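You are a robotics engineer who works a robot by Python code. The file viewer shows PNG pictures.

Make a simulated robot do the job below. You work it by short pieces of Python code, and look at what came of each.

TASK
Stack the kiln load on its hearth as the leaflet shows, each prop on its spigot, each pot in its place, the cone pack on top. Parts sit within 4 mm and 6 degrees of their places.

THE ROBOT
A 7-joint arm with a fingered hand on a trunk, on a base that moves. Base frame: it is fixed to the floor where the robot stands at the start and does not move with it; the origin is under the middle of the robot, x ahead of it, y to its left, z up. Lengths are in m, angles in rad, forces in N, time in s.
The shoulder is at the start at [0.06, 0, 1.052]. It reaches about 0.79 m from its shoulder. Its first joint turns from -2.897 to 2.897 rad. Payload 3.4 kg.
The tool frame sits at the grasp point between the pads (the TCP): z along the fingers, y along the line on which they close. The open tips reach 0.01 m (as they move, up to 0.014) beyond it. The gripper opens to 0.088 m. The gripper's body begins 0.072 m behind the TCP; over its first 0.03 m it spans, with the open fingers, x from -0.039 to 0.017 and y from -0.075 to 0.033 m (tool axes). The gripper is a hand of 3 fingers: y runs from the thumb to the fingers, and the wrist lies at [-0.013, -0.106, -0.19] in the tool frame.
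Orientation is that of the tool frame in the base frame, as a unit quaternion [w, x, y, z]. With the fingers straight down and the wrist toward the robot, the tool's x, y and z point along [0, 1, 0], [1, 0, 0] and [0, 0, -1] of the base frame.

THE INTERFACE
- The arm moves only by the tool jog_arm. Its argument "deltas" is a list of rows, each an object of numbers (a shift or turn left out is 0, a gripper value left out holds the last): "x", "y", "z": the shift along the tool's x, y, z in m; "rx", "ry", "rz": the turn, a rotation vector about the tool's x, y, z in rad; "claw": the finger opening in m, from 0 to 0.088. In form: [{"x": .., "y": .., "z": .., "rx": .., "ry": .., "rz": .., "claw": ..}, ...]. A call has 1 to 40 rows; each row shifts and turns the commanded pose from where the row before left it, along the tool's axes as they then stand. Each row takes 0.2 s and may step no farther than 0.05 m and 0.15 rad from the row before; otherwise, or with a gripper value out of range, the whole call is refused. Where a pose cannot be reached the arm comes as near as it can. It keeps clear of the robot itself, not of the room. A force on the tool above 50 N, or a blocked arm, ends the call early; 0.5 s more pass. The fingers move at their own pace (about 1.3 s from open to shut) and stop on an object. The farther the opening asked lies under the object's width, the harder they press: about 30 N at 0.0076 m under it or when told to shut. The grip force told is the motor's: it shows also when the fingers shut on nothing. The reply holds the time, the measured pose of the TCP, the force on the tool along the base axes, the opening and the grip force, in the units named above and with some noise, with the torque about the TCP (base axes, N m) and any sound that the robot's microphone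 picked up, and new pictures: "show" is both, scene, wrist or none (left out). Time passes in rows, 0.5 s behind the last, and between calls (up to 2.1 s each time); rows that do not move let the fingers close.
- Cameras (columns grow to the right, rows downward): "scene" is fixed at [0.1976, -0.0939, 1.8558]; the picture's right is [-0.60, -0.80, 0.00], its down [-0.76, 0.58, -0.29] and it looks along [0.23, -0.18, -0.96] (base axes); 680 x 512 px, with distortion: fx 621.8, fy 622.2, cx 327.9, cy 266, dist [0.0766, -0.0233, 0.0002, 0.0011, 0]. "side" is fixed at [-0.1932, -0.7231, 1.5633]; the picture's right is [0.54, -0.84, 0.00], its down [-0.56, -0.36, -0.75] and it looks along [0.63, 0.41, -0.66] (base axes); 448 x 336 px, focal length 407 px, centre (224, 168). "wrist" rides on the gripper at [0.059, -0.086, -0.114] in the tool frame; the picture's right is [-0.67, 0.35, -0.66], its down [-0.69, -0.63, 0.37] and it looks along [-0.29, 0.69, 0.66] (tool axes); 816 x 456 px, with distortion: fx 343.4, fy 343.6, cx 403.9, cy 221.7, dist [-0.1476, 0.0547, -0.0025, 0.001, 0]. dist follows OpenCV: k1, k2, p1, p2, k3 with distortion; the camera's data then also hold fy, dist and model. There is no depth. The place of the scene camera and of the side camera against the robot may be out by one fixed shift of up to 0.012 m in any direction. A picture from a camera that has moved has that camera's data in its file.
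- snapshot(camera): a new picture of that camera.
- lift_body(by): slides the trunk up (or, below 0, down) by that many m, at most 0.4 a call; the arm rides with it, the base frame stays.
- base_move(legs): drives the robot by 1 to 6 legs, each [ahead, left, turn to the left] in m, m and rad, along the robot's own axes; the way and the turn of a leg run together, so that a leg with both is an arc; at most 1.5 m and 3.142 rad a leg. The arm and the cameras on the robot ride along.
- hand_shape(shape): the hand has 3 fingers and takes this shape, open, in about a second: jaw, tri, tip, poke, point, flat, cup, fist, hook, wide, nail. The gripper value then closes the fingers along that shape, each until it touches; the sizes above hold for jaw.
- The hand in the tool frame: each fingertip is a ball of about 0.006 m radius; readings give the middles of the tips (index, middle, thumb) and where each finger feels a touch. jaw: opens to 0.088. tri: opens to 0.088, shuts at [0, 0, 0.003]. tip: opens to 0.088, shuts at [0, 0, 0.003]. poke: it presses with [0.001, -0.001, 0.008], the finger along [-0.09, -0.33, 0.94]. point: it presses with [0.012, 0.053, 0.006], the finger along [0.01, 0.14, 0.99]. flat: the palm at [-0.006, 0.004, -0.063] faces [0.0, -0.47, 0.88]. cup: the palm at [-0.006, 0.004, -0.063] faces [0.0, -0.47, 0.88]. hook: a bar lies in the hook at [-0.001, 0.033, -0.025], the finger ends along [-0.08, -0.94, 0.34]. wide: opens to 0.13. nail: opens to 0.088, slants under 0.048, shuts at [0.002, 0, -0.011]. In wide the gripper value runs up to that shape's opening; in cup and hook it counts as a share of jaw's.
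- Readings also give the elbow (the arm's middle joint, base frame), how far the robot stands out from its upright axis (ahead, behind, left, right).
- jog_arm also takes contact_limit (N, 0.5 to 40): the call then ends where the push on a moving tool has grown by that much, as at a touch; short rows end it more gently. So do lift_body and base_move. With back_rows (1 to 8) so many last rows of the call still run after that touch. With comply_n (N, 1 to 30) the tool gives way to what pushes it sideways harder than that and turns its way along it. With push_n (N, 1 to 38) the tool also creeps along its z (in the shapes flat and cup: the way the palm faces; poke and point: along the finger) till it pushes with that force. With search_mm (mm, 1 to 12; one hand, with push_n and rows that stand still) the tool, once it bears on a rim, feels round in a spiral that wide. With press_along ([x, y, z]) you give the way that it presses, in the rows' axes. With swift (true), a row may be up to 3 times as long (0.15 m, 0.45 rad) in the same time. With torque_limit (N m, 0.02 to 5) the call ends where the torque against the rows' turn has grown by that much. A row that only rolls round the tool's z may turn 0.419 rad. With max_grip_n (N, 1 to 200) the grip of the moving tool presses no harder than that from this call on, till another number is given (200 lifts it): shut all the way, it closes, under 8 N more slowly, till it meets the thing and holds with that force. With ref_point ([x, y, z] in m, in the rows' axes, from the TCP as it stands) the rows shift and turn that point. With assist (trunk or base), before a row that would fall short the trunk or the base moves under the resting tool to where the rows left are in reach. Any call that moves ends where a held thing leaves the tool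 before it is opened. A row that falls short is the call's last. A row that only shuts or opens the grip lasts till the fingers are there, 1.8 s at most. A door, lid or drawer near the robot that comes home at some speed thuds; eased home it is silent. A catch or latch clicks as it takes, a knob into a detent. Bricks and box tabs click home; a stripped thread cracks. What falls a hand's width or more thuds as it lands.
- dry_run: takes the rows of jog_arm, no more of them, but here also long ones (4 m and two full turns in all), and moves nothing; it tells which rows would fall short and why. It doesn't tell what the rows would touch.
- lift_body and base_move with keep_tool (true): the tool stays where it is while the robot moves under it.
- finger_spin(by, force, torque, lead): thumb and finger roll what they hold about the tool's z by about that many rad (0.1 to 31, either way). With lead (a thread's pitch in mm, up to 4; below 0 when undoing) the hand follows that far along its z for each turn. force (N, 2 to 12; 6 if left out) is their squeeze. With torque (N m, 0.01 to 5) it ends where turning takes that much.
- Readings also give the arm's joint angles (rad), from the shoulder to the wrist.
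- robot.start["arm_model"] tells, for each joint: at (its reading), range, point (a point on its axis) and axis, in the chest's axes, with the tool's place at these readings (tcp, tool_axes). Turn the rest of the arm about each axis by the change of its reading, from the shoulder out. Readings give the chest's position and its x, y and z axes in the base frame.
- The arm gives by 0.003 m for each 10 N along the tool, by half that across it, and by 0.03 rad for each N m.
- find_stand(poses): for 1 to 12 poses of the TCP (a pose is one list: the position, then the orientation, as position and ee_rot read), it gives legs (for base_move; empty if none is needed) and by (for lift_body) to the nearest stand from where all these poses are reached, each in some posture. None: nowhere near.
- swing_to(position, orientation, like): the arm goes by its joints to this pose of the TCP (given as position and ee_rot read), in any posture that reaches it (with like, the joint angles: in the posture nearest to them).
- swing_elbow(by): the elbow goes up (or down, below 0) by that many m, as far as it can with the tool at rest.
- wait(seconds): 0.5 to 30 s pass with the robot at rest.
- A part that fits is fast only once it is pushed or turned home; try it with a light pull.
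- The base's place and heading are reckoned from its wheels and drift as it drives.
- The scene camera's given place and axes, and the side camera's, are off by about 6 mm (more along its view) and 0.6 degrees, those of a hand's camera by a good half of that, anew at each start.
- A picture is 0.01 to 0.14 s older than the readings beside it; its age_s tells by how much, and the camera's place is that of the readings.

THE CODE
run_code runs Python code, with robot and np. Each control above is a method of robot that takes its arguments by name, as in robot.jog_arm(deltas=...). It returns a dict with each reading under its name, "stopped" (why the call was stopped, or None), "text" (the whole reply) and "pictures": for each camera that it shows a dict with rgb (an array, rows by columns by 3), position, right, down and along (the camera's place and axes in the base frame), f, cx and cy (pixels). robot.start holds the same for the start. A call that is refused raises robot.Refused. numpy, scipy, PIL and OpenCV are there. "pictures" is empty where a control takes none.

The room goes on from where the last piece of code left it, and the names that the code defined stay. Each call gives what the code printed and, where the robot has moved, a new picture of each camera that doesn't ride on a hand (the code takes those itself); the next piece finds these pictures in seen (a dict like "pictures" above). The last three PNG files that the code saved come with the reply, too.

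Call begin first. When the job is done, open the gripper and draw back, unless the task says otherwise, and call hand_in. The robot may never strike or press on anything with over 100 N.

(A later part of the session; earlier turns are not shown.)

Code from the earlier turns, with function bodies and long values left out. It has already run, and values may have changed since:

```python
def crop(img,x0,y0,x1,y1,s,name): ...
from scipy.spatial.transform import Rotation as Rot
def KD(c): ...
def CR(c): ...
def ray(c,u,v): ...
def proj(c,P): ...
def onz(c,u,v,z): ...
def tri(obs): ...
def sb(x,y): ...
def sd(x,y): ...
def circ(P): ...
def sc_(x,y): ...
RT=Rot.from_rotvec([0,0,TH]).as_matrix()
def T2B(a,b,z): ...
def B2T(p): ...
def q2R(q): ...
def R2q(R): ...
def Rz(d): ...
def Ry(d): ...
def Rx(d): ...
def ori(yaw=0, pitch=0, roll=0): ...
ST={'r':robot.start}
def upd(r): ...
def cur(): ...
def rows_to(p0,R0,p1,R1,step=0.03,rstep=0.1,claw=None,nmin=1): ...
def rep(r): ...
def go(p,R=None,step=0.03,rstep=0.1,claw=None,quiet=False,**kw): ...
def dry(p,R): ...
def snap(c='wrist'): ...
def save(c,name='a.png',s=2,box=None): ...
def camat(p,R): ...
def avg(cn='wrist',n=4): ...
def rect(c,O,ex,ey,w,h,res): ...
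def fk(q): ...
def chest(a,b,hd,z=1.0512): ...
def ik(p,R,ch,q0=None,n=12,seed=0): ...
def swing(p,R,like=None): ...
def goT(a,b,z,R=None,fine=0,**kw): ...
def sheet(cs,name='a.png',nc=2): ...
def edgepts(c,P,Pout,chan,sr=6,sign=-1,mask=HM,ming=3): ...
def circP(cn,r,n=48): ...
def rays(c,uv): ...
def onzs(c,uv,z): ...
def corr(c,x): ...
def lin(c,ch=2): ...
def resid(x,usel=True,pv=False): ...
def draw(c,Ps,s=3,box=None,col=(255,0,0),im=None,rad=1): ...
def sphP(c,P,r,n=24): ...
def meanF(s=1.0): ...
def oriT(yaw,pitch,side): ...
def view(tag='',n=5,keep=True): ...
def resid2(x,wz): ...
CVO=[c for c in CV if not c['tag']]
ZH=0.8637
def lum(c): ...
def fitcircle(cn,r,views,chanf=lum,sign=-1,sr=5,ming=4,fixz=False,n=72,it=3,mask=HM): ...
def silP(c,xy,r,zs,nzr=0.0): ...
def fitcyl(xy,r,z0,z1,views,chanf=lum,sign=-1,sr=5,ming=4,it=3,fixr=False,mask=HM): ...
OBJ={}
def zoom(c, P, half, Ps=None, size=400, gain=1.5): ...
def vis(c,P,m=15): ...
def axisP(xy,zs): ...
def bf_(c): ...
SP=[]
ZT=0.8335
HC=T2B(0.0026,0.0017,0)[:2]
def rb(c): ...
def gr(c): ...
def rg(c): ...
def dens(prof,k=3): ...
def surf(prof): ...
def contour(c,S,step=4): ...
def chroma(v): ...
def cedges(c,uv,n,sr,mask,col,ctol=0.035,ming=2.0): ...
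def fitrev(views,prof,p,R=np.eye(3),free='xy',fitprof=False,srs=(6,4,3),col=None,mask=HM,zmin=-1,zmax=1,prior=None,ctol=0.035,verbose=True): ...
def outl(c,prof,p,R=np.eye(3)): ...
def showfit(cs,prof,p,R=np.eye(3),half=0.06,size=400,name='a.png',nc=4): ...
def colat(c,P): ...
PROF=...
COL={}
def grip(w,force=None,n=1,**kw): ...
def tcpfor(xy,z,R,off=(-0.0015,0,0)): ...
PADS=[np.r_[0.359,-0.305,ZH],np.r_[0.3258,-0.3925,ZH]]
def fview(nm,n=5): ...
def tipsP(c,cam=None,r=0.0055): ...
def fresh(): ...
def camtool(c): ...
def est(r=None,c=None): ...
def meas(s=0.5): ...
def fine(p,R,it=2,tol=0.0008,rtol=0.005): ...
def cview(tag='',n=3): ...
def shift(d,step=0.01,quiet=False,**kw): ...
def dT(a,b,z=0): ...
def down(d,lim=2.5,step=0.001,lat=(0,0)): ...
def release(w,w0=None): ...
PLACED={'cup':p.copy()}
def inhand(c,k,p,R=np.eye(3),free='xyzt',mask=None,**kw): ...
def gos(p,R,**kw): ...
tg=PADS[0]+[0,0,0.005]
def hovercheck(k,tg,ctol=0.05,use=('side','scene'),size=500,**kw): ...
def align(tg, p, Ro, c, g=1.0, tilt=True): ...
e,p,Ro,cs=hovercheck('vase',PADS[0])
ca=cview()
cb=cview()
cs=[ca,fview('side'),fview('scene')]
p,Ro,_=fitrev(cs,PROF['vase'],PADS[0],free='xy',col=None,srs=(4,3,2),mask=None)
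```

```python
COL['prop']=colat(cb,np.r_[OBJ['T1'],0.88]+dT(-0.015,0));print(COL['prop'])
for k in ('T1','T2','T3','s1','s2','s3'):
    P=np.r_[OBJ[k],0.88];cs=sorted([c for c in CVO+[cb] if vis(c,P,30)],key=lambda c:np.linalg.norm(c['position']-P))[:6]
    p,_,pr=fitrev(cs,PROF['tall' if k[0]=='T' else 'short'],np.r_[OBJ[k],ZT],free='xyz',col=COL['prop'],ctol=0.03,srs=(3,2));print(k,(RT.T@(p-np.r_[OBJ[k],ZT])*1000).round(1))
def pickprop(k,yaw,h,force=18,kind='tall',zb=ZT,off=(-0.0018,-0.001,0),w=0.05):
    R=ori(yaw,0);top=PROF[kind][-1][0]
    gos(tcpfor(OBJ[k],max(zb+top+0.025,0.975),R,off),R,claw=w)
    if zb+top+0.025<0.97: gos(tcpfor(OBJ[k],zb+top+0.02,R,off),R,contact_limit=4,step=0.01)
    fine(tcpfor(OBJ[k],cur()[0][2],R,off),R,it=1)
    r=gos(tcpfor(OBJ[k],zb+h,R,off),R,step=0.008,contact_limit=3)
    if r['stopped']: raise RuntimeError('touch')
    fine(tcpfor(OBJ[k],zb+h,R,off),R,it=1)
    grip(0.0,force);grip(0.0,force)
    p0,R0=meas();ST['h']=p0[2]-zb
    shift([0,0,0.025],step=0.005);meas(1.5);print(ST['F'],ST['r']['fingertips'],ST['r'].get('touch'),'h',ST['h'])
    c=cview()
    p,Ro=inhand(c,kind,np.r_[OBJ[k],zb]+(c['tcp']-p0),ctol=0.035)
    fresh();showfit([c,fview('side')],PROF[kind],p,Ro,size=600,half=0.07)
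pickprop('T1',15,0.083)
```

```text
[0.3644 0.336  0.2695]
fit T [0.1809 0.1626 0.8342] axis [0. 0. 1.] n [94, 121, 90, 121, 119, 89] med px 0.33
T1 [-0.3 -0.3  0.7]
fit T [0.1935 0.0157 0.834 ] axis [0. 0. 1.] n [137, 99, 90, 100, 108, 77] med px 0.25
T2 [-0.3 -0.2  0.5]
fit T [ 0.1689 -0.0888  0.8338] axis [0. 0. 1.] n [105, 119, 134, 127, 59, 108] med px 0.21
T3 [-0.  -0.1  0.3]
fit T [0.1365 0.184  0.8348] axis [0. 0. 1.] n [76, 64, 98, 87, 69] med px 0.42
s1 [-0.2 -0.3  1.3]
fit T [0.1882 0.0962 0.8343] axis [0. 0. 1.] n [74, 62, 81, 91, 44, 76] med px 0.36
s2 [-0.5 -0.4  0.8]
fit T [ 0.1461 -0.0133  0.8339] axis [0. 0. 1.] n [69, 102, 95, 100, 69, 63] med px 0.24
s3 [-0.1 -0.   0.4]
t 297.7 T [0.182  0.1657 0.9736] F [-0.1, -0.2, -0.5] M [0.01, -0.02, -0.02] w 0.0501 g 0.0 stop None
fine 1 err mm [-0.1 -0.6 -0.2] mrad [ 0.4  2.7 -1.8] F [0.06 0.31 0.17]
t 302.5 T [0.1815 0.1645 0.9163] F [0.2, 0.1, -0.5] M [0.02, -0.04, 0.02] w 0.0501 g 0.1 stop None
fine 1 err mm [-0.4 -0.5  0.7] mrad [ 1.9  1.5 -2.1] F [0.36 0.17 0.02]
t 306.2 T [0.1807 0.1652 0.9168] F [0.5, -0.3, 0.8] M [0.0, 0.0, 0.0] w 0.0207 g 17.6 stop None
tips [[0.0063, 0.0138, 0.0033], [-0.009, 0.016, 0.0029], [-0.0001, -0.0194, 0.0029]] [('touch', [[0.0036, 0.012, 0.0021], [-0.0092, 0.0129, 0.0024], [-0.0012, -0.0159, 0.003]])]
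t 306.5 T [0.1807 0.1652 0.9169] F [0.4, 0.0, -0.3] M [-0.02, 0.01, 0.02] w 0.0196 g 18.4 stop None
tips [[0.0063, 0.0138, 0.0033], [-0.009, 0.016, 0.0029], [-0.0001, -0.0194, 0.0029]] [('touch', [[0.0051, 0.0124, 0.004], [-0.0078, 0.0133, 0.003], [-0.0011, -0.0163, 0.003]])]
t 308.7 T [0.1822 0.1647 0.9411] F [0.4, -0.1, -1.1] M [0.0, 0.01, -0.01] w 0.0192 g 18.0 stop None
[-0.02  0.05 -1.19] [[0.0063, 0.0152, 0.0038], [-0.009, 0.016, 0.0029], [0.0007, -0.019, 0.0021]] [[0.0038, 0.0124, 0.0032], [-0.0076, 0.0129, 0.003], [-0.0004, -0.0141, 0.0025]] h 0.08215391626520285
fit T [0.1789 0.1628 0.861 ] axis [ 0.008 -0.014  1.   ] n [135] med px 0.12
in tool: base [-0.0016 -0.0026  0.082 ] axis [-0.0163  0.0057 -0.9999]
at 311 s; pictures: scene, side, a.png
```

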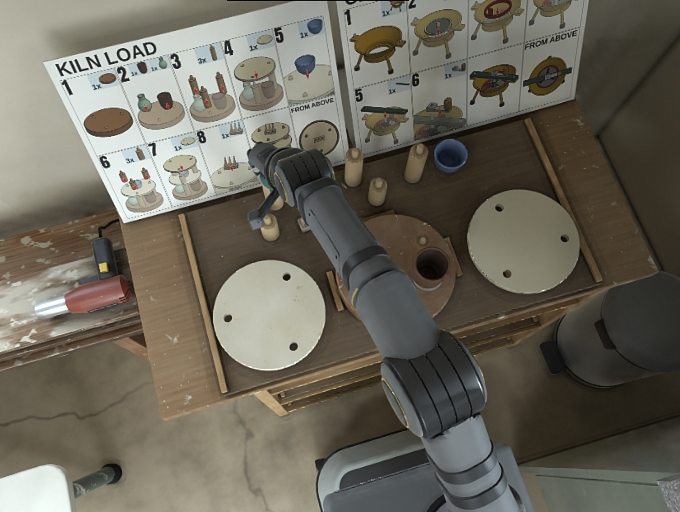

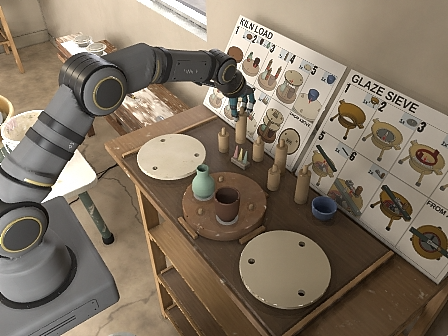

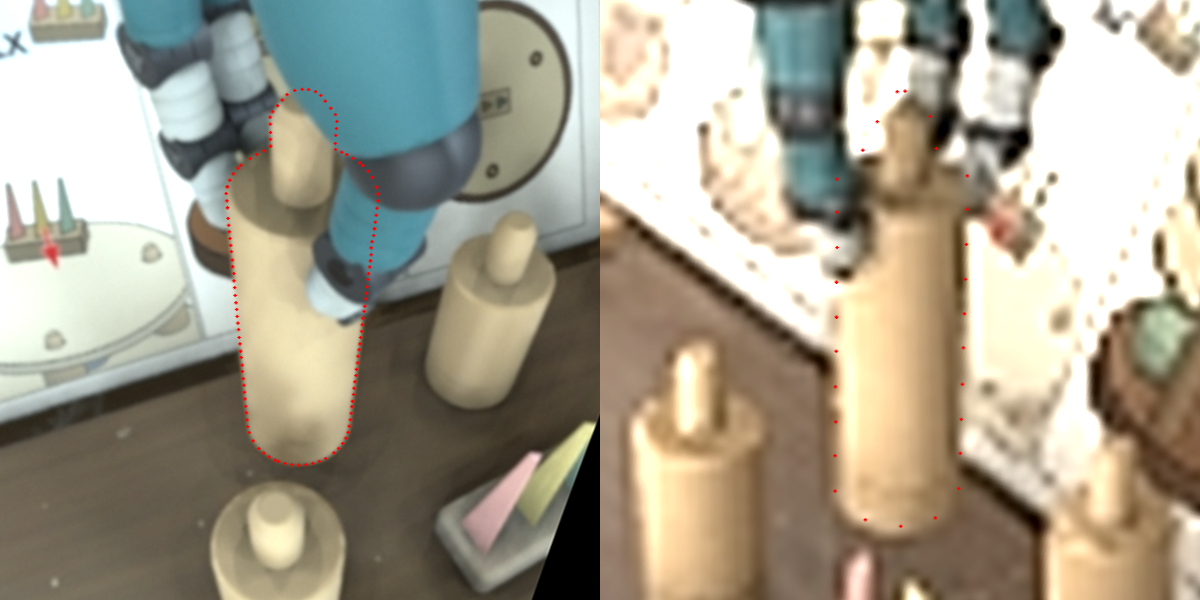

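```python
SPT=[0.5*(SP[i]+HC+0.068*(RT@[np.cos(t),np.sin(t),0])[:2]) for i,t in enumerate(np.radians([180,60,-60]))]
print([B2T([*s,0]) for s in SPT])
def carry(xy,zb,yaw,zc,kind,tip=0.010):
    p,R=cur();gos(np.r_[p[:2],zc],R,step=0.015)
    R=ori(yaw,0);tg=np.r_[xy,zb+tip+0.004];loc=ST['loc']
    gos(np.r_[(tg-R@loc)[:2],zc],R,step=0.02,rstep=0.07)
    fine(np.r_[(tg-R@loc)[:2],zc],R,it=1,tol=0.0015)
    r=gos(tg+[0,0,0.015]-R@loc,R,step=0.01,contact_limit=3)
    if r['stopped']: raise RuntimeError('touch')
    r=gos(tg-R@loc,R,step=0.004,contact_limit=2.5)
    if r['stopped']: raise RuntimeError('touch')
    meas(1)
    return tg
def hprior(c,h): return lambda pp,RR: np.array([((c['R'].T@(pp-c['tcp']))[2]-h)*3000])
def servo(kind,tg,n=3,tol=0.0009,ctol=0.035):
    for i in range(n+1):
        c=cview();a=c['R']@ST['ax'];R0=Rot.align_vectors([a],[[0,0,1]])[0].as_matrix()
        p,Ro=inhand(c,kind,c['tcp']+c['R']@ST['loc'],R0,ctol=ctol,prior=hprior(c,ST['h']),srs=(8,5,3,2));e=p-tg;tilt=np.degrees(np.arccos(Ro[2,2]));print('err mm',(RT.T@e*1000).round(1),'tilt',round(tilt,1))
        if (np.linalg.norm(e[:2])<tol and tilt<2) or i==n: break
        align(tg if i==0 else p-0.8*e,p,Ro,c,tilt=tilt>1.2)
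    cs=[c,fview('side'),fview('scene')];fresh();showfit(cs,PROF[kind],p,Ro,size=500,half=0.075);return e,p,Ro,cs
tg=carry(SPT[1],ZH,-15,1.045,'tall')
e,p,Ro,cs=servo('tall',tg)
```

```text
[array([-0.0653,  0.0017,  0.    ]), array([0.0369, 0.0606, 0.    ]), array([ 0.0368, -0.0575,  0.    ])]
t 312.7 T [0.1792 0.165  1.0447] F [0.1, 0.0, -2.1] M [-0.01, 0.02, 0.03] w 0.0191 g 18.3 stop None
t 315.6 T [0.0414 0.0628 1.0444] F [0.2, 0.1, -1.5] M [-0.01, 0.01, -0.01] w 0.0194 g 18.0 stop None
fine 1 err mm [-0.2  0.2  0.1] mrad [-1.4 -2.8  3.7] F [-0.16 -0.36 -1.51]
t 320.9 T [0.0401 0.0607 0.9747] F [-0.2, 0.3, -2.1] M [-0.01, 0.02, 0.0] w 0.0194 g 18.0 stop None
t 322.8 T [0.0391 0.0618 0.9598] F [-0.4, -0.7, -1.7] M [0.03, 0.03, 0.0] w 0.0194 g 18.3 stop None
fit T [0.0356 0.0603 0.8773] axis [ 0.    -0.016  1.   ] n [133] med px 0.13
in tool: base [-0.0021 -0.0023  0.082 ] axis [-0.0175  0.0019 -0.9998]
err mm [-1.3 -0.3 -0.4] tilt 0.9
fit T [0.038  0.0602 0.8775] axis [-0.004 -0.006  1.   ] n [130] med px 0.13
in tool: base [-0.0024 -0.0019  0.082 ] axis [-0.0091 -0.005  -0.9999]
err mm [ 1.2 -0.3 -0.2] tilt 0.4
fit T [0.037  0.0598 0.8786] axis [-0.005 -0.005  1.   ] n [130] med px 0.13
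in tool: base [-0.0024 -0.0018  0.0821] axis [-0.0084 -0.0059 -0.9999]
err mm [ 0.1 -0.8  0.9] tilt 0.4
at 328 s; pictures: scene, side, a.png
```

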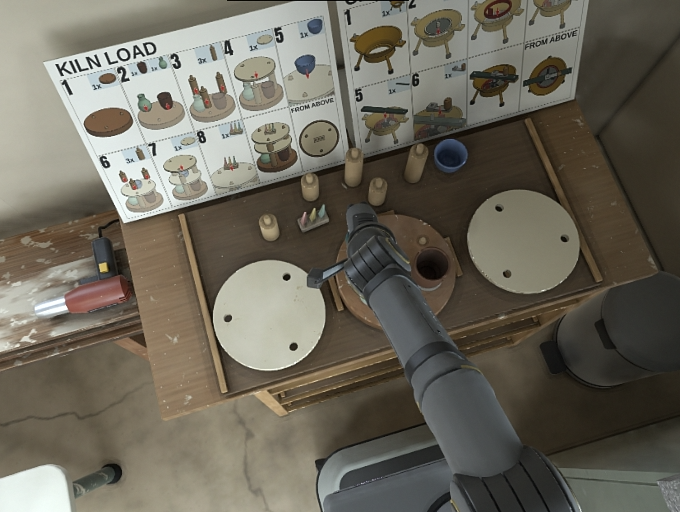

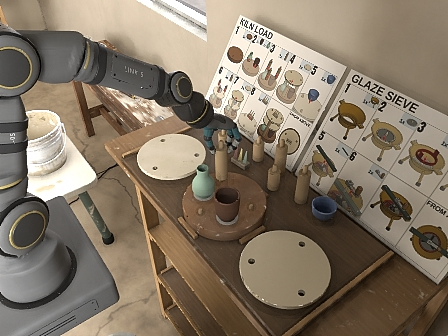

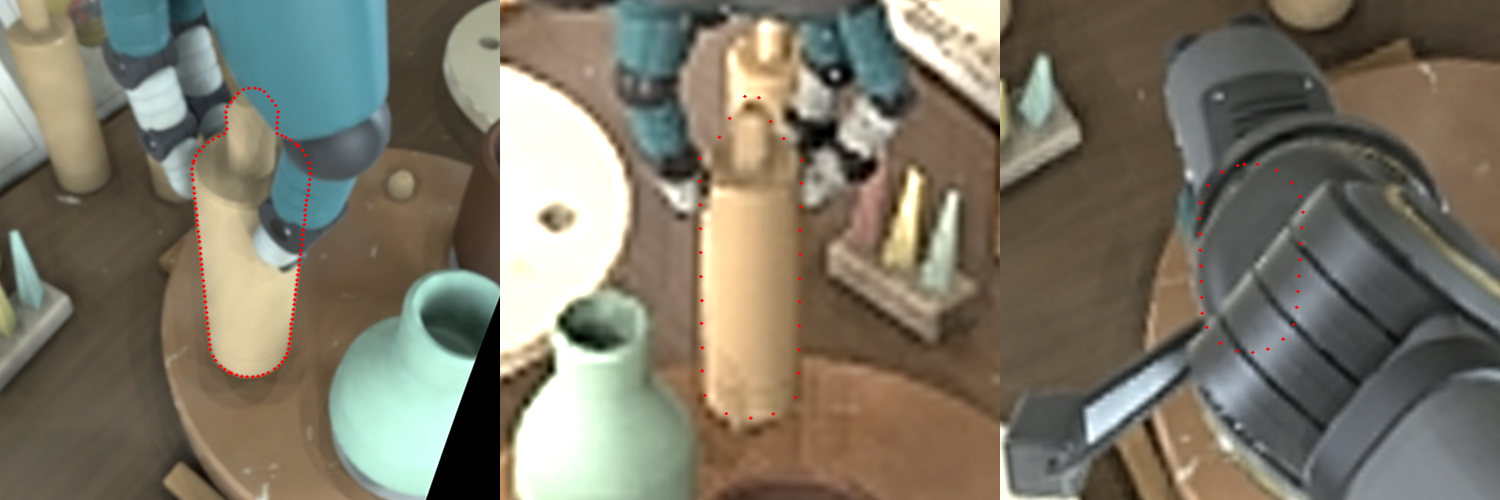

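```python
def seat(kind,xy,zb,d=0.019,lim=3):
    down(d,lim,step=0.0015)
    c=cview();a=c['R']@ST['ax'];R0=Rot.align_vectors([a],[[0,0,1]])[0].as_matrix()
    p,Ro=inhand(c,kind,c['tcp']+c['R']@ST['loc'],R0,ctol=0.035,prior=hprior(c,ST['h']),srs=(8,5,3,2));print('seat err mm',(RT.T@(p-np.r_[xy,zb])*1000).round(1),'tcp-h',round((cur()[0][2]-ST['h']-zb)*1000,1))
    fresh();showfit([c,fview('side')],PROF[kind],p,Ro,size=600,half=0.075);return p,Ro
p,Ro=seat('tall',SPT[1],ZH)
```

```text
t 330.9 T [0.0386 0.0625 0.9449] F [0.1, 0.2, 0.7] M [0.0, -0.04, -0.03] w 0.0197 g 17.4 stop stopped in row 12: the force on the tool changed by as much as was asked; the commanded pose now lies on the row's line, as far along as the tool got
after [0.0391 0.0629 0.9457] F [ 0.23  0.42 -0.41]
fit T [0.0366 0.0608 0.8639] axis [-0.003 -0.01   1.   ] n [133] med px 0.2
in tool: base [-0.0029 -0.0019  0.0821] axis [-0.0118 -0.0026 -0.9999]
seat err mm [-0.2  0.2  0.2] tcp-h -0.2
at 332 s; pictures: scene, side, a.png
```

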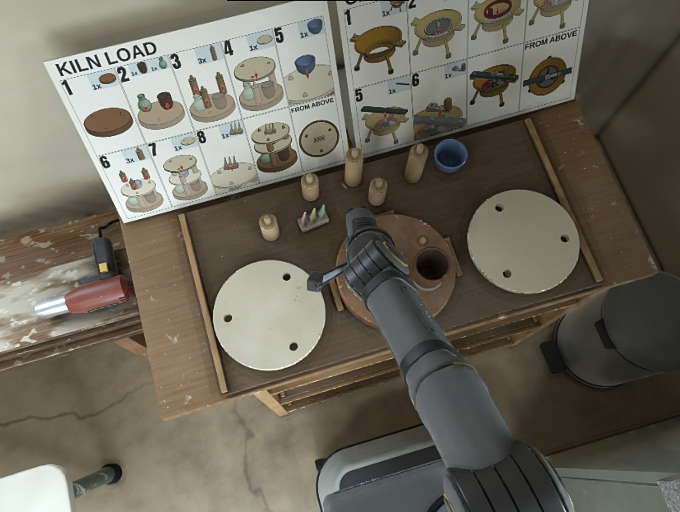

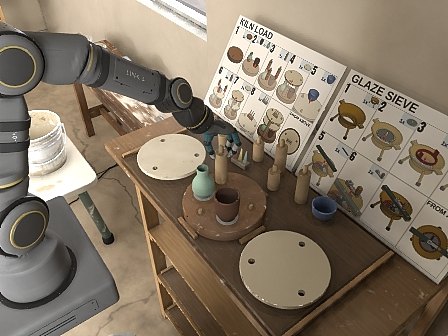

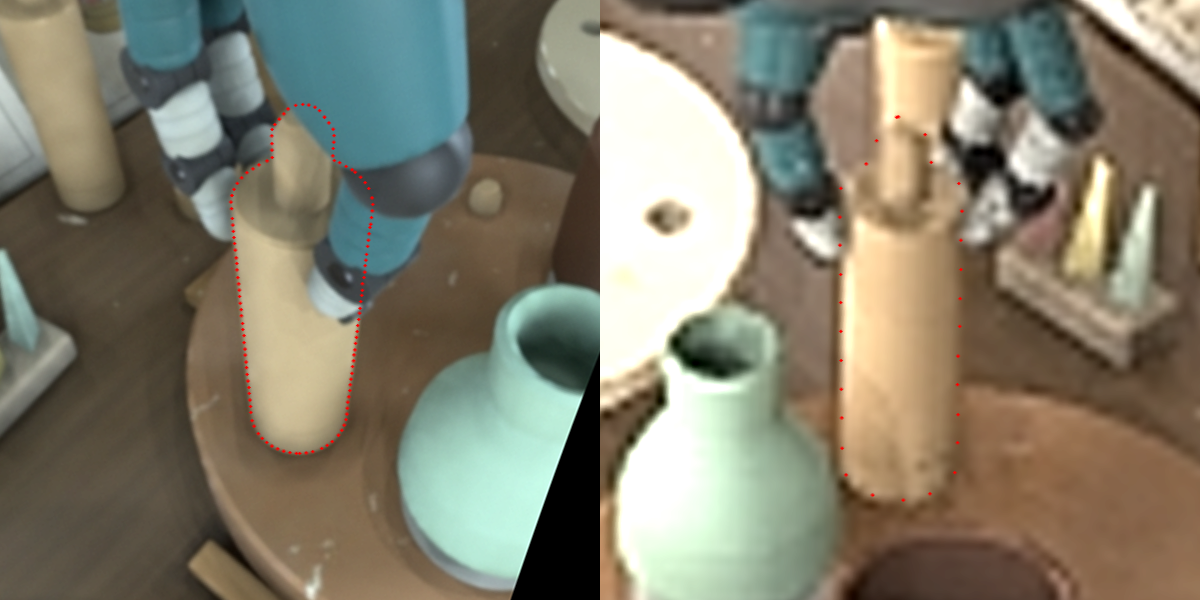

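```python
def letgo(w=0.048,up=0.05):
    release(w);meas()
    r=shift([0,0,up],step=0.008,contact_limit=2.5);meas();return r
r=down(0.003,5,step=0.0007);print(r['text'][-300:])
letgo()
c=cview();p,Ro,_=fitrev([c,fview('side')],PROF['tall'],np.r_[SPT[1],ZH],free='xyzt',col=COL['prop'],ctol=0.05,mask=None,srs=(4,3,2));print((RT.T@(p-np.r_[SPT[1],ZH])*1000).round(1))
gos(T2B(0.08,0.02,1.02),ori(-10,0))
pickprop('T3',-10,0.083)
```

```text
t 333.6 T [0.0389 0.0616 0.9455] F [0.7, 1.0, 2.4] M [0.01, 0.01, 0.03] w 0.0197 g 17.9 stop stopped in row 5: the force on the tool changed by as much as was asked; the commanded pose now lies on the row's line, as far along as the tool got
after [0.0398 0.0618 0.9453] F [-0.12  0.81  1.73]
77, 0.277, 0.269]
chest position: [-0.0723, -0.1572, 1.0547]
chest axes: [[0.9326, -0.3608, 0.0004], [0.3608, 0.9326, -0.0007], [-0.0001, 0.0008, 1.0]]
stopped in row 5: the force on the tool changed by as much as was asked; the commanded pose now lies on the row's line, as far along as the tool got
t 336.1 T [0.0391 0.0613 0.945 ] F [-0.3, -0.8, 0.1] M [0.01, -0.01, 0.01] w 0.0465 g 0.0 stop None
[[0.0051, 0.0303, 0.0048], [-0.0085, 0.0304, 0.0029], [-0.0003, -0.031, 0.0025]] None
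t 339.1 T [0.0379 0.0618 0.9938] F [-1.4, -0.3, -0.1] M [0.0, -0.01, 0.01] w 0.0469 g 0.1 stop None
fit T [0.0364 0.0603 0.865 ] axis [0.001 0.    1.   ] n [128, 34] med px 0.22
[-0.5 -0.2  1.3]
t 341.3 T [0.0816 0.0193 1.0206] F [0.3, -0.8, 0.3] M [-0.02, 0.02, 0.04] w 0.0469 g 0.0 stop None
t 343.6 T [ 0.1695 -0.0889  0.9735] F [-0.3, -0.2, -0.5] M [0.0, 0.03, 0.02] w 0.0492 g 0.1 stop None
fine 1 err mm [-1.  -0.4 -0.6] mrad [-3.4  0.8 -6.3] F [ 0.08 -0.05 -0.49]
t 348.6 T [ 0.1712 -0.0866  0.9168] F [-0.1, 0.0, 0.0] M [-0.01, 0.0, 0.0] w 0.0492 g 0.1 stop None
fine 1 err mm [ 1.9 -0.6  0.1] mrad [ 2.4 -5.7  3.2] F [-0.1   0.37  0.11]
t 352.7 T [ 0.1682 -0.0857  0.9161] F [0.5, -0.7, 0.7] M [0.02, -0.02, 0.02] w 0.0212 g 18.5 stop None
tips [[0.0051, 0.0155, 0.0027], [-0.0096, 0.0162, 0.0031], [-0.0002, -0.0182, 0.0026]] [('touch', [[0.0029, 0.0126, 0.0042], [-0.0082, 0.0127, 0.0032], [-0.0007, -0.0159, 0.0019]])]
t 353.0 T [ 0.1683 -0.0856  0.9162] F [0.5, 0.5, -0.4] M [0.04, 0.01, 0.0] w 0.0199 g 18.1 stop None
tips [[0.006, 0.0139, 0.0029], [-0.0093, 0.0156, 0.0034], [0.0002, -0.0184, 0.0023]] [('touch', [[0.0052, 0.0107, 0.003], [-0.0083, 0.0134, 0.0033], [-0.0016, -0.0159, 0.0021]])]
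t 355.2 T [ 0.1706 -0.0872  0.9416] F [-0.8, -0.3, -1.8] M [0.01, 0.0, 0.02] w 0.0196 g 17.8 stop None
[ 0.18  0.1  -1.41] [[0.0062, 0.0148, 0.0038], [-0.0093, 0.0156, 0.0034], [0.0017, -0.0185, 0.0022]] [[0.0043, 0.0122, 0.004], [-0.0077, 0.0128, 0.003], [0.0015, -0.0148, 0.0017]] h 0.08289746018131561
fit T [ 0.1679 -0.0895  0.8616] axis [-0.009  0.009  1.   ] n [131] med px 0.1
in tool: base [-0.0032 -0.0016  0.0812] axis [ 0.002  -0.0145 -0.9999]
at 357 s; pictures: scene, side, a.png
```

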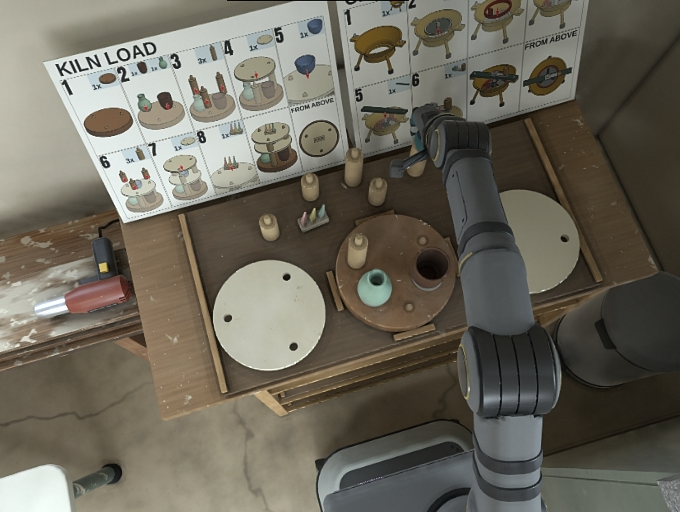

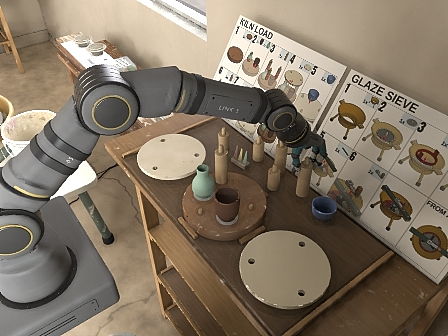

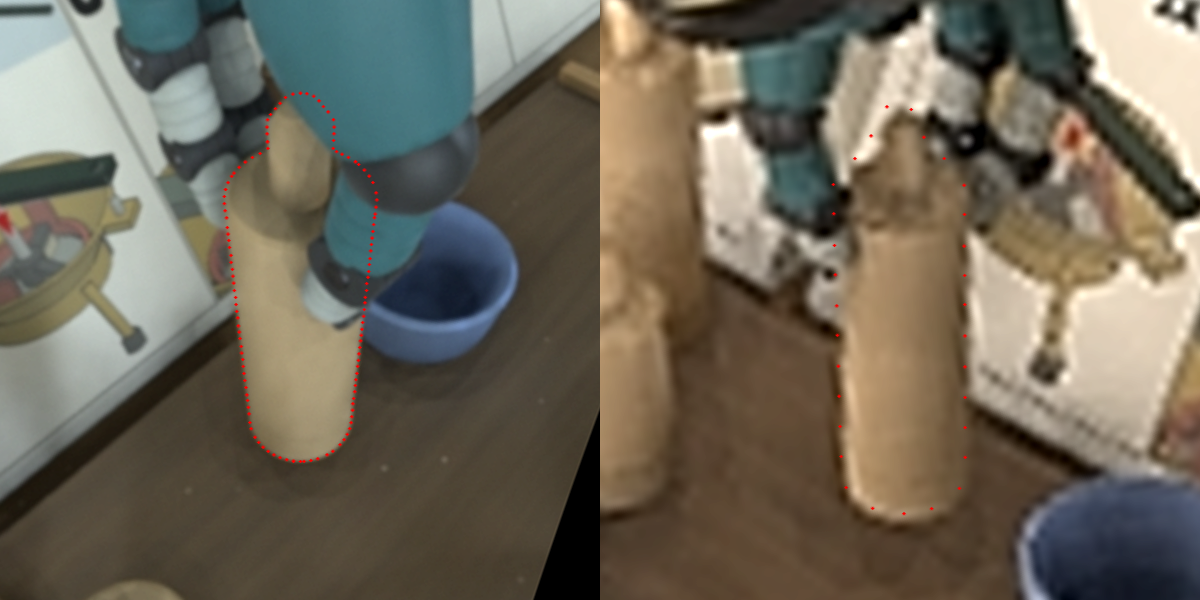

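```python
ST['h']=0.0822
tg=carry(SPT[2],ZH,-20,1.045,'tall')
e,p,Ro,cs=servo('tall',tg)
```

```text
t 359.2 T [ 0.1691 -0.0873  1.0447] F [0.6, 0.0, -1.3] M [0.02, 0.0, 0.01] w 0.0198 g 17.9 stop None
t 361.6 T [ 0.0397 -0.0545  1.0449] F [-0.9, -0.9, -1.5] M [-0.04, -0.01, 0.02] w 0.0198 g 18.4 stop None
fine 1 err mm [-0.2  0.6  0.2] mrad [ 0.9 -2.2 -1.9] F [ 0.   -0.31 -1.25]
t 367.1 T [ 0.039  -0.054   0.9735] F [-0.1, -0.5, -0.8] M [0.03, -0.01, 0.01] w 0.0198 g 18.4 stop None
t 368.9 T [ 0.0392 -0.0548  0.9594] F [0.3, 0.2, -1.7] M [-0.01, 0.01, 0.0] w 0.0198 g 18.1 stop None
fit T [ 0.0371 -0.0569  0.879 ] axis [-0.016  0.007  1.   ] n [127] med px 0.12
in tool: base [-0.0039 -0.0016  0.0806] axis [-0.0016 -0.0183 -0.9998]
err mm [0.3 0.5 1.3] tilt 1.0
at 371 s; pictures: scene, side, a.png
```

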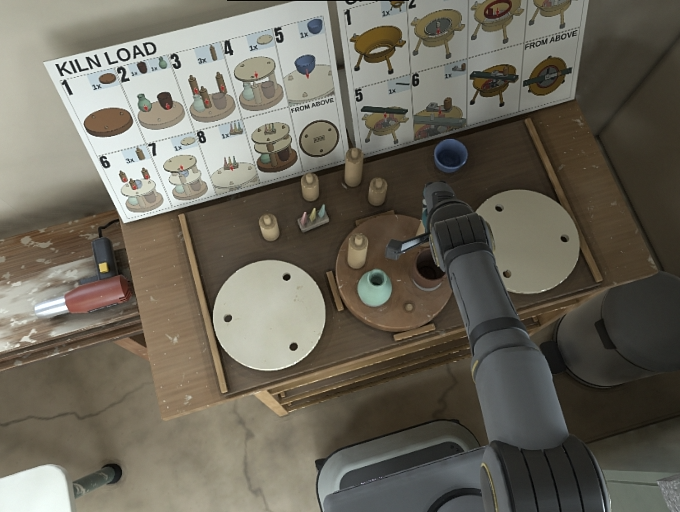

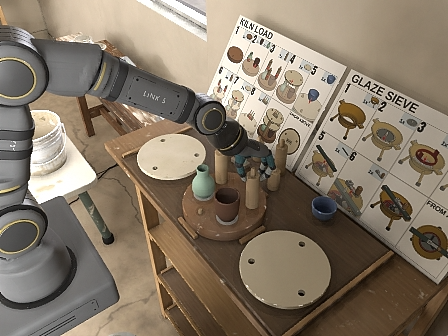

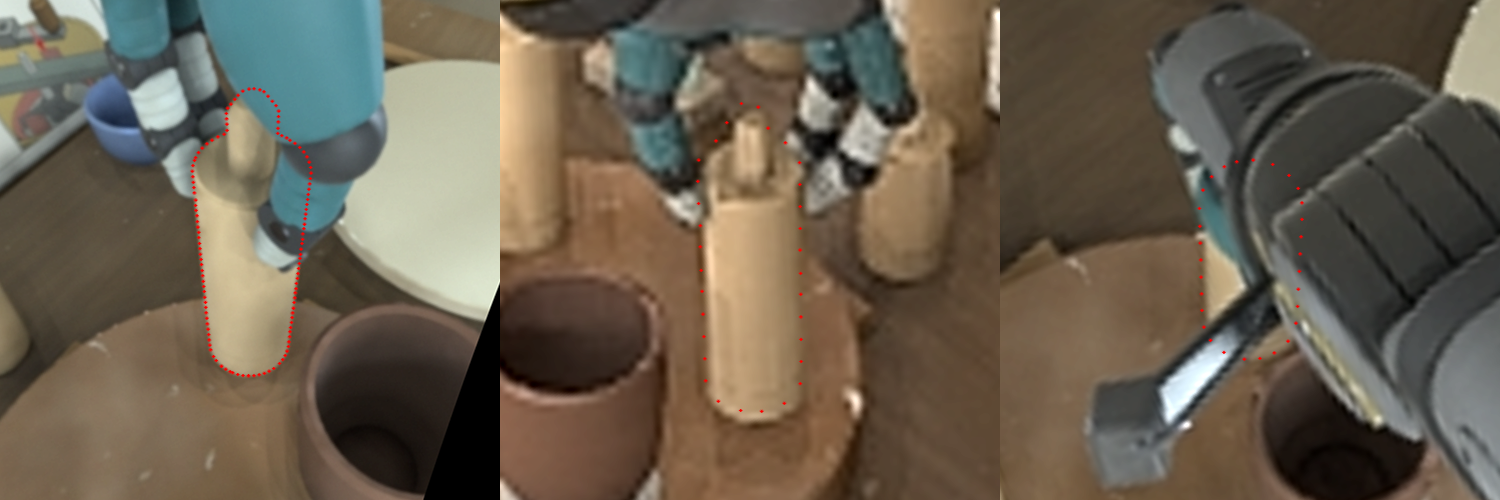

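```python
p,Ro=seat('tall',SPT[2],ZH)
```

```text
t 373.8 T [ 0.0403 -0.0558  0.9459] F [-0.2, -0.1, 0.3] M [0.01, -0.01, 0.0] w 0.0194 g 18.3 stop stopped in row 12: the force on the tool changed by as much as was asked; the commanded pose now lies on the row's line, as far along as the tool got
after [ 0.0399 -0.0555  0.9463] F [-0.08  0.37  0.5 ]
fit T [ 0.0364 -0.0574  0.8655] axis [-0.003 -0.001  1.   ] n [129] med px 0.15
in tool: base [-0.0032 -0.0022  0.0809] axis [-0.0041 -0.0051 -1.    ]
seat err mm [-0.3  0.   1.8] tcp-h 0.3
at 375 s; pictures: scene, side, a.png
```

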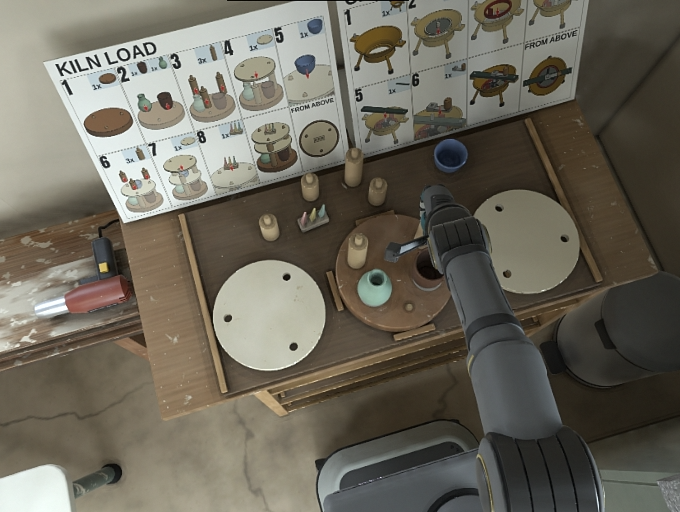

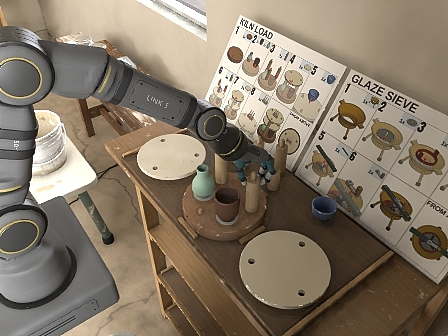

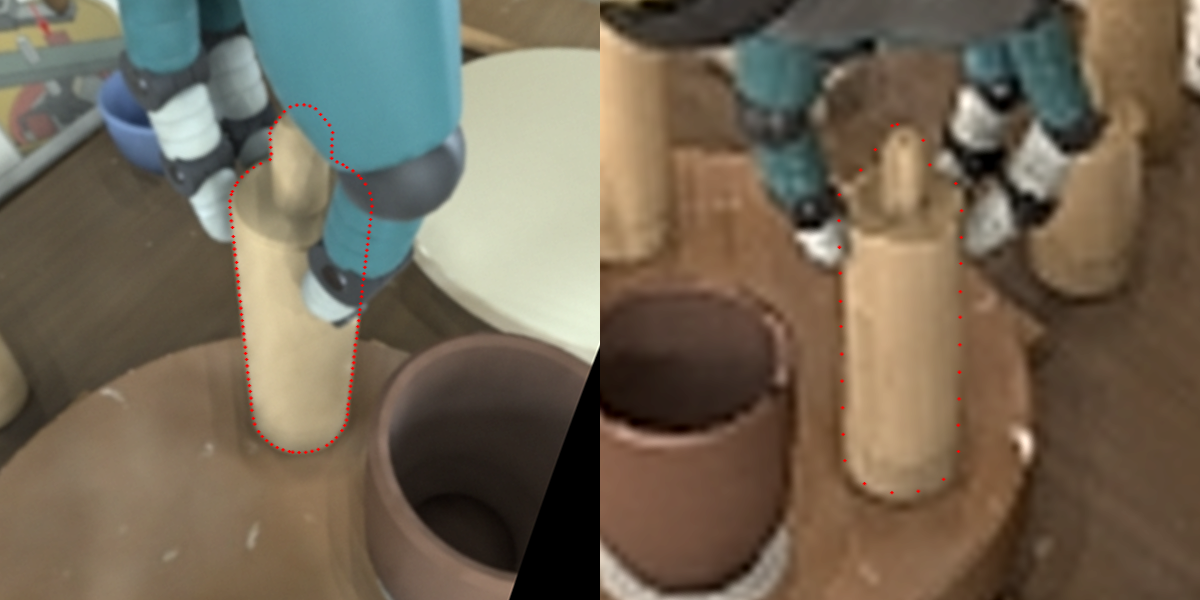

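```python
r=down(0.003,4,step=0.0007)
letgo()
gos(T2B(0.08,-0.02,1.03),ori(-10,0))
pickprop('T2',-5,0.083)
```

```text
t 376.7 T [ 0.04   -0.0561  0.9456] F [-1.6, 0.9, 1.0] M [0.03, 0.02, 0.0] w 0.0195 g 17.6 stop stopped in row 5: the force on the tool changed by as much as was asked; the commanded pose now lies on the row's line, as far along as the tool got
after [ 0.0397 -0.0548  0.9456] F [0.23 0.03 1.01]
t 379.4 T [ 0.0402 -0.0554  0.9446] F [-0.8, -0.2, 0.2] M [0.01, -0.03, 0.02] w 0.0471 g 0.0 stop None
[[0.0052, 0.0298, 0.0037], [-0.0099, 0.0296, 0.0029], [-0.0001, -0.0301, 0.0035]] None
t 382.4 T [ 0.0386 -0.056   0.9945] F [-0.5, -0.1, 0.3] M [0.01, 0.03, -0.02] w 0.0469 g 0.1 stop None
t 384.2 T [ 0.0816 -0.0181  1.0301] F [0.5, 0.2, 0.4] M [-0.01, -0.03, -0.05] w 0.0469 g 0.0 stop None
t 386.2 T [0.1939 0.0168 0.9737] F [0.9, -0.5, -0.3] M [-0.05, -0.03, -0.03] w 0.0499 g 0.1 stop None
fine 1 err mm [ 0.3 -0.7 -1. ] mrad [ 5.6 -0.7  1. ] F [0.28 0.24 0.19]
t 391.2 T [0.1949 0.0196 0.9162] F [0.2, 0.5, 0.1] M [0.01, -0.03, 0.01] w 0.0499 g 0.1 stop None
fine 1 err mm [-0.7 -1.  -1.1] mrad [-2.7  2.   1.1] F [ 0.51 -0.12  0.27]
t 395.3 T [0.1936 0.0178 0.918 ] F [0.6, -0.6, -0.4] M [-0.01, 0.0, -0.02] w 0.0224 g 16.0 stop None
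tips [[0.0054, 0.0153, 0.0038], [-0.0087, 0.0162, 0.0026], [0.0001, -0.0201, 0.0022]] [('touch', [[0.0039, 0.0114, 0.0042], [-0.0077, 0.0116, 0.0023], [0.0001, -0.0164, 0.0014]])]
t 395.9 T [0.1935 0.0174 0.9183] F [0.1, 0.3, -0.2] M [0.02, 0.03, 0.02] w 0.0194 g 17.9 stop None
tips [[0.0054, 0.0153, 0.0038], [-0.0098, 0.0156, 0.0029], [0.0001, -0.0201, 0.0022]] [('touch', [[0.0042, 0.0131, 0.0049], [-0.0084, 0.0122, 0.002], [0.0001, -0.0159, 0.002]])]
t 398.1 T [0.1948 0.0157 0.9434] F [-0.4, -0.3, -1.2] M [0.0, 0.01, 0.01] w 0.0184 g 17.7 stop None
[ 0.13 -0.12 -1.22] [[0.0062, 0.0145, 0.0043], [-0.0091, 0.0164, 0.0028], [0.0011, -0.0188, 0.0011]] [[0.0048, 0.0123, 0.0045], [-0.0086, 0.0115, 0.0023], [0.0009, -0.0158, 0.0025]] h 0.08456766235533297
fit T [0.1932 0.0159 0.8601] axis [-0.003 -0.008  1.   ] n [136] med px 0.13
in tool: base [-0.0013 -0.0025  0.0824] axis [-0.0063 -0.0008 -1.    ]
at 400 s; pictures: scene, side, a.png
```

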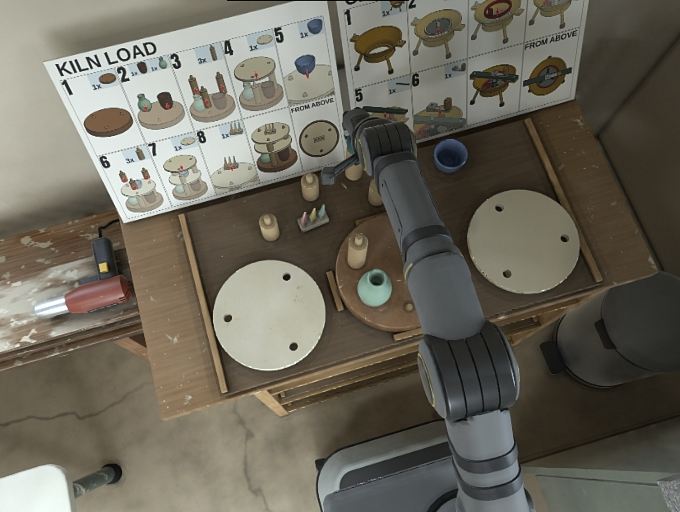

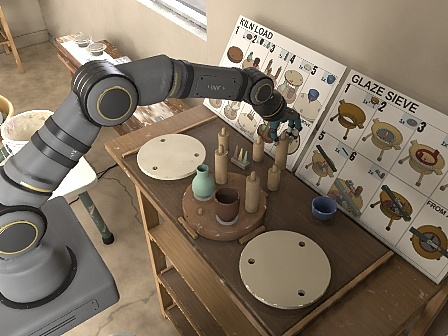

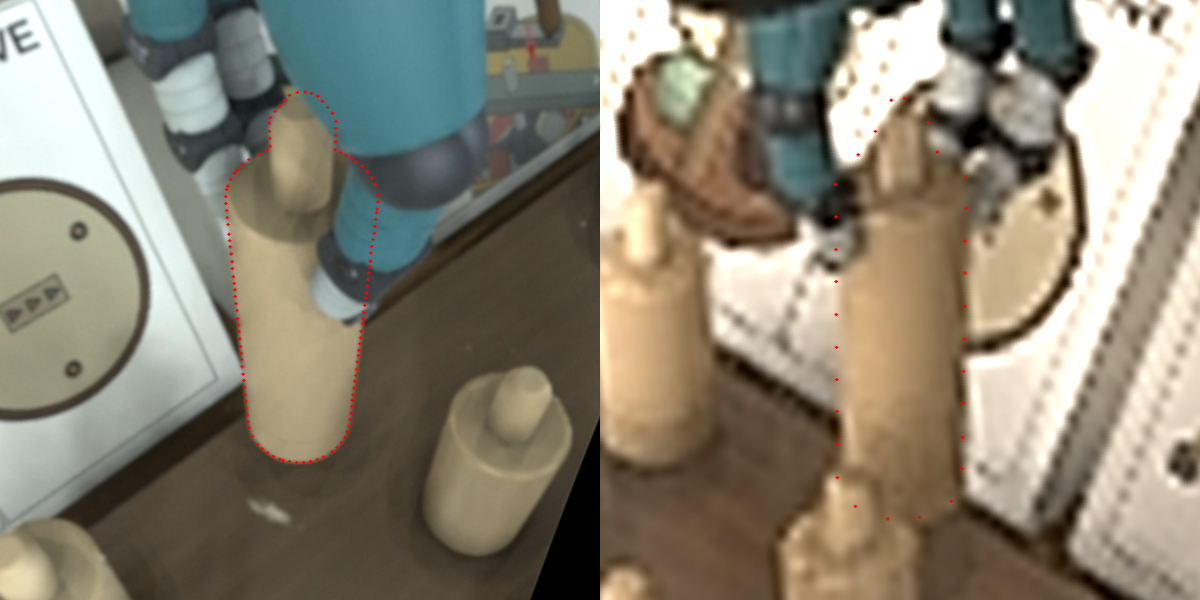

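```python
ST['h']=0.0838
tg=carry(SPT[0],ZH,0,1.075,'tall')
print(ST['r']['joint angles'])
e,p,Ro,cs=servo('tall',tg)
```

```text
t 402.4 T [0.1945 0.0164 1.0751] F [0.4, -0.6, 0.1] M [-0.01, 0.0, -0.01] w 0.0196 g 18.1 stop None
t 406.1 T [-0.0628  0.0025  1.0743] F [-0.7, 0.0, -1.6] M [0.01, 0.0, 0.0] w 0.0188 g 18.2 stop None
fine 0 err mm [-0.8  0.3  0.5] mrad [-1.9 -1.1 -0.1] F [ 0.04 -0.08 -1.15]
t 411.6 T [-0.0655  0.0019  0.9753] F [-0.4, 0.0, -1.5] M [-0.01, -0.01, -0.01] w 0.0186 g 18.2 stop None
t 413.4 T [-0.0606  0.0027  0.9597] F [-0.3, 0.2, -1.4] M [0.01, -0.03, -0.01] w 0.0186 g 18.3 stop None
[-0.066, -0.157, -0.222, 2.402, 0.265, 0.267, -0.407]
fit T [-0.0639  0.0022  0.8756] axis [ 0.011 -0.001  1.   ] n [139] med px 0.15
in tool: base [-0.0017 -0.0031  0.0831] axis [-0.0011  0.0081 -1.    ]
err mm [ 1.4  0.5 -2.1] tilt 0.6
fit T [-0.0652  0.0011  0.8785] axis [ 0.011 -0.003  1.   ] n [141] med px 0.13
in tool: base [-0.0016 -0.0032  0.083 ] axis [-0.002   0.0095 -1.    ]
err mm [ 0.2 -0.6  0.8] tilt 0.6
at 417 s; pictures: scene, side, a.png
```

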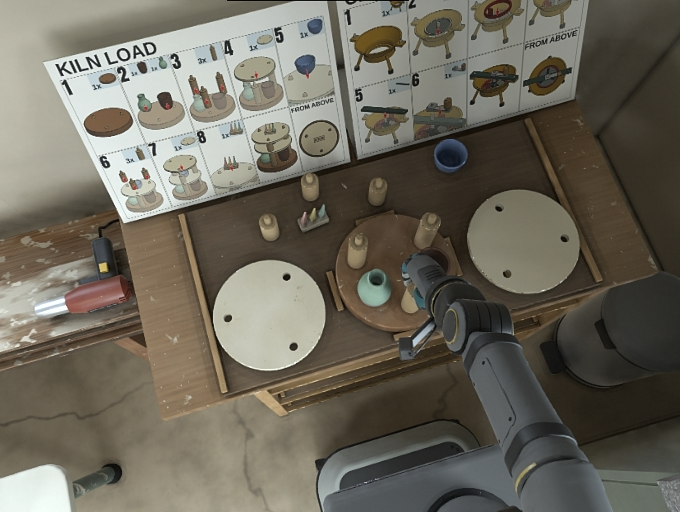

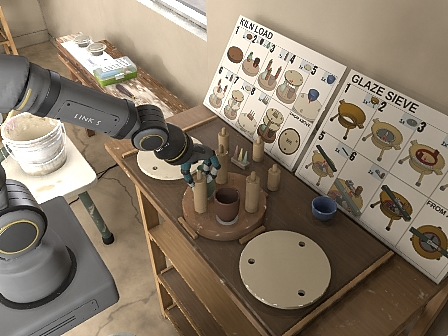

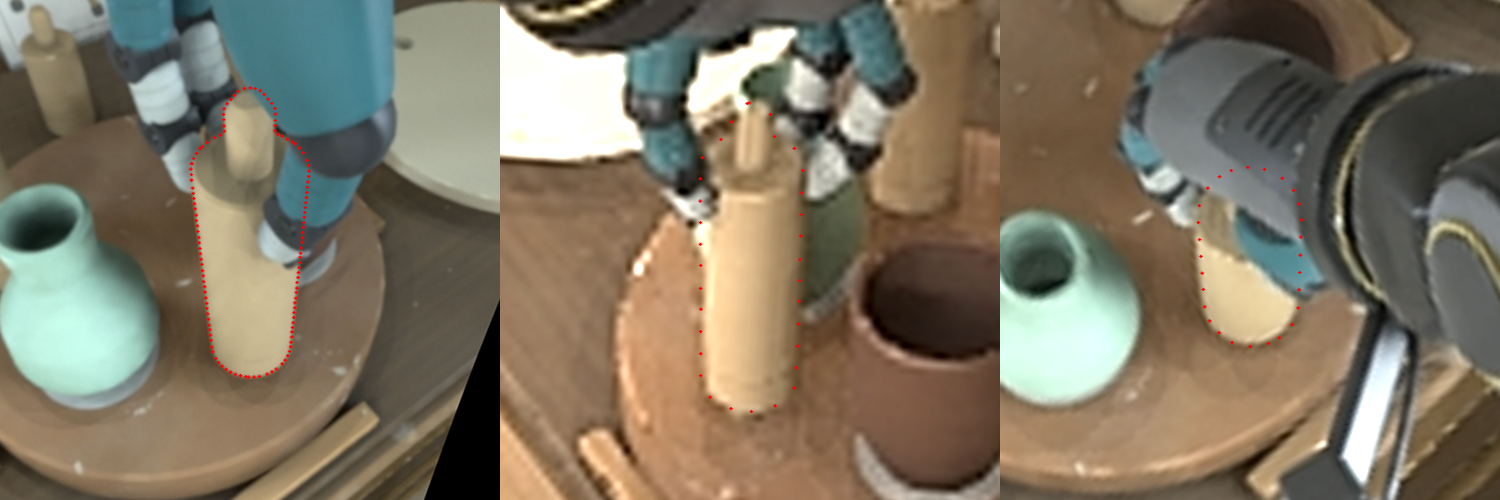

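```python
p,Ro=seat('tall',SPT[0],ZH)
if abs(cur()[0][2]-ST['h']-ZH)<0.002:
    r=down(0.003,4,step=0.0007)
    letgo()
    gos(T2B(0.0,-0.03,1.06),ori(0,0));ca=cview()
    gos(T2B(0.0,0.22,1.06),ori(0,0));cb=cview()
    cs=[ca,fview('side'),fview('scene')]
    for i in range(3):
        p,Ro,_=fitrev(cs,PROF['tall'],np.r_[SPT[i],ZH],free='xyzt',col=None,srs=(3,2,2));print((RT.T@(p-np.r_[SPT[i],ZH])*1000).round(1));PLACED['T%d'%i]=p
    fresh();save(ca,'a.png',2)
```

```text
t 420.3 T [-0.0617  0.0038  0.9475] F [-0.5, -0.7, -1.2] M [0.04, 0.0, 0.0] w 0.0185 g 17.8 stop stopped in row 13: the force on the tool changed by as much as was asked; the commanded pose now lies on the row's line, as far along as the tool got
after [-0.0616  0.0028  0.9477] F [ 0.38  0.09 -1.11]
fit T [-0.0661  0.0002  0.8637] axis [ 0.002 -0.014  1.   ] n [136] med px 0.13
in tool: base [-0.0008 -0.0027  0.0836] axis [-0.0156  0.0007 -0.9999]
seat err mm [-0.8 -1.5  0. ] tcp-h 0.2
t 422.8 T [-0.0615  0.0033  0.9481] F [-0.8, 1.2, 1.5] M [-0.01, -0.03, 0.0] w 0.0185 g 18.0 stop stopped in row 5: the force on the tool changed by as much as was asked; the commanded pose now lies on the row's line, as far along as the tool got
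after [-0.0622  0.0029  0.9477] F [0.38 0.94 1.76]
t 425.3 T [-0.0631  0.0019  0.9464] F [0.6, 0.1, -0.1] M [0.01, 0.01, 0.03] w 0.0467 g 0.0 stop None
[[0.0055, 0.0294, 0.0027], [-0.0089, 0.0302, 0.003], [-0.0004, -0.03, 0.0028]] None
t 428.3 T [-0.0621  0.0036  0.9968] F [-0.4, 0.6, 0.8] M [-0.01, -0.02, -0.02] w 0.0467 g 0.1 stop None
t 430.3 T [-0.0009 -0.0298  1.0593] F [0.1, 0.2, -0.6] M [0.0, -0.02, 0.02] w 0.0467 g 0.1 stop None
t 433.6 T [0.0019 0.2193 1.0619] F [-1.1, -0.3, 0.1] M [-0.01, -0.01, 0.03] w 0.0467 g 0.0 stop None
fit T [-0.0648  0.001   0.8665] axis [-0.005  0.006  1.   ] n [97, 48, 41] med px 0.17
[ 0.5 -0.7  2.8]
fit T [0.0368 0.0598 0.8641] axis [ 0.002 -0.001  1.   ] n [102, 46, 44] med px 0.21
[-0.  -0.8  0.4]
fit T [ 0.0364 -0.0579  0.8649] axis [-0.001  0.002  1.   ] n [98, 47, 45] med px 0.21
[-0.4 -0.4  1.2]
at 435 s; pictures: scene, side, a.png
```

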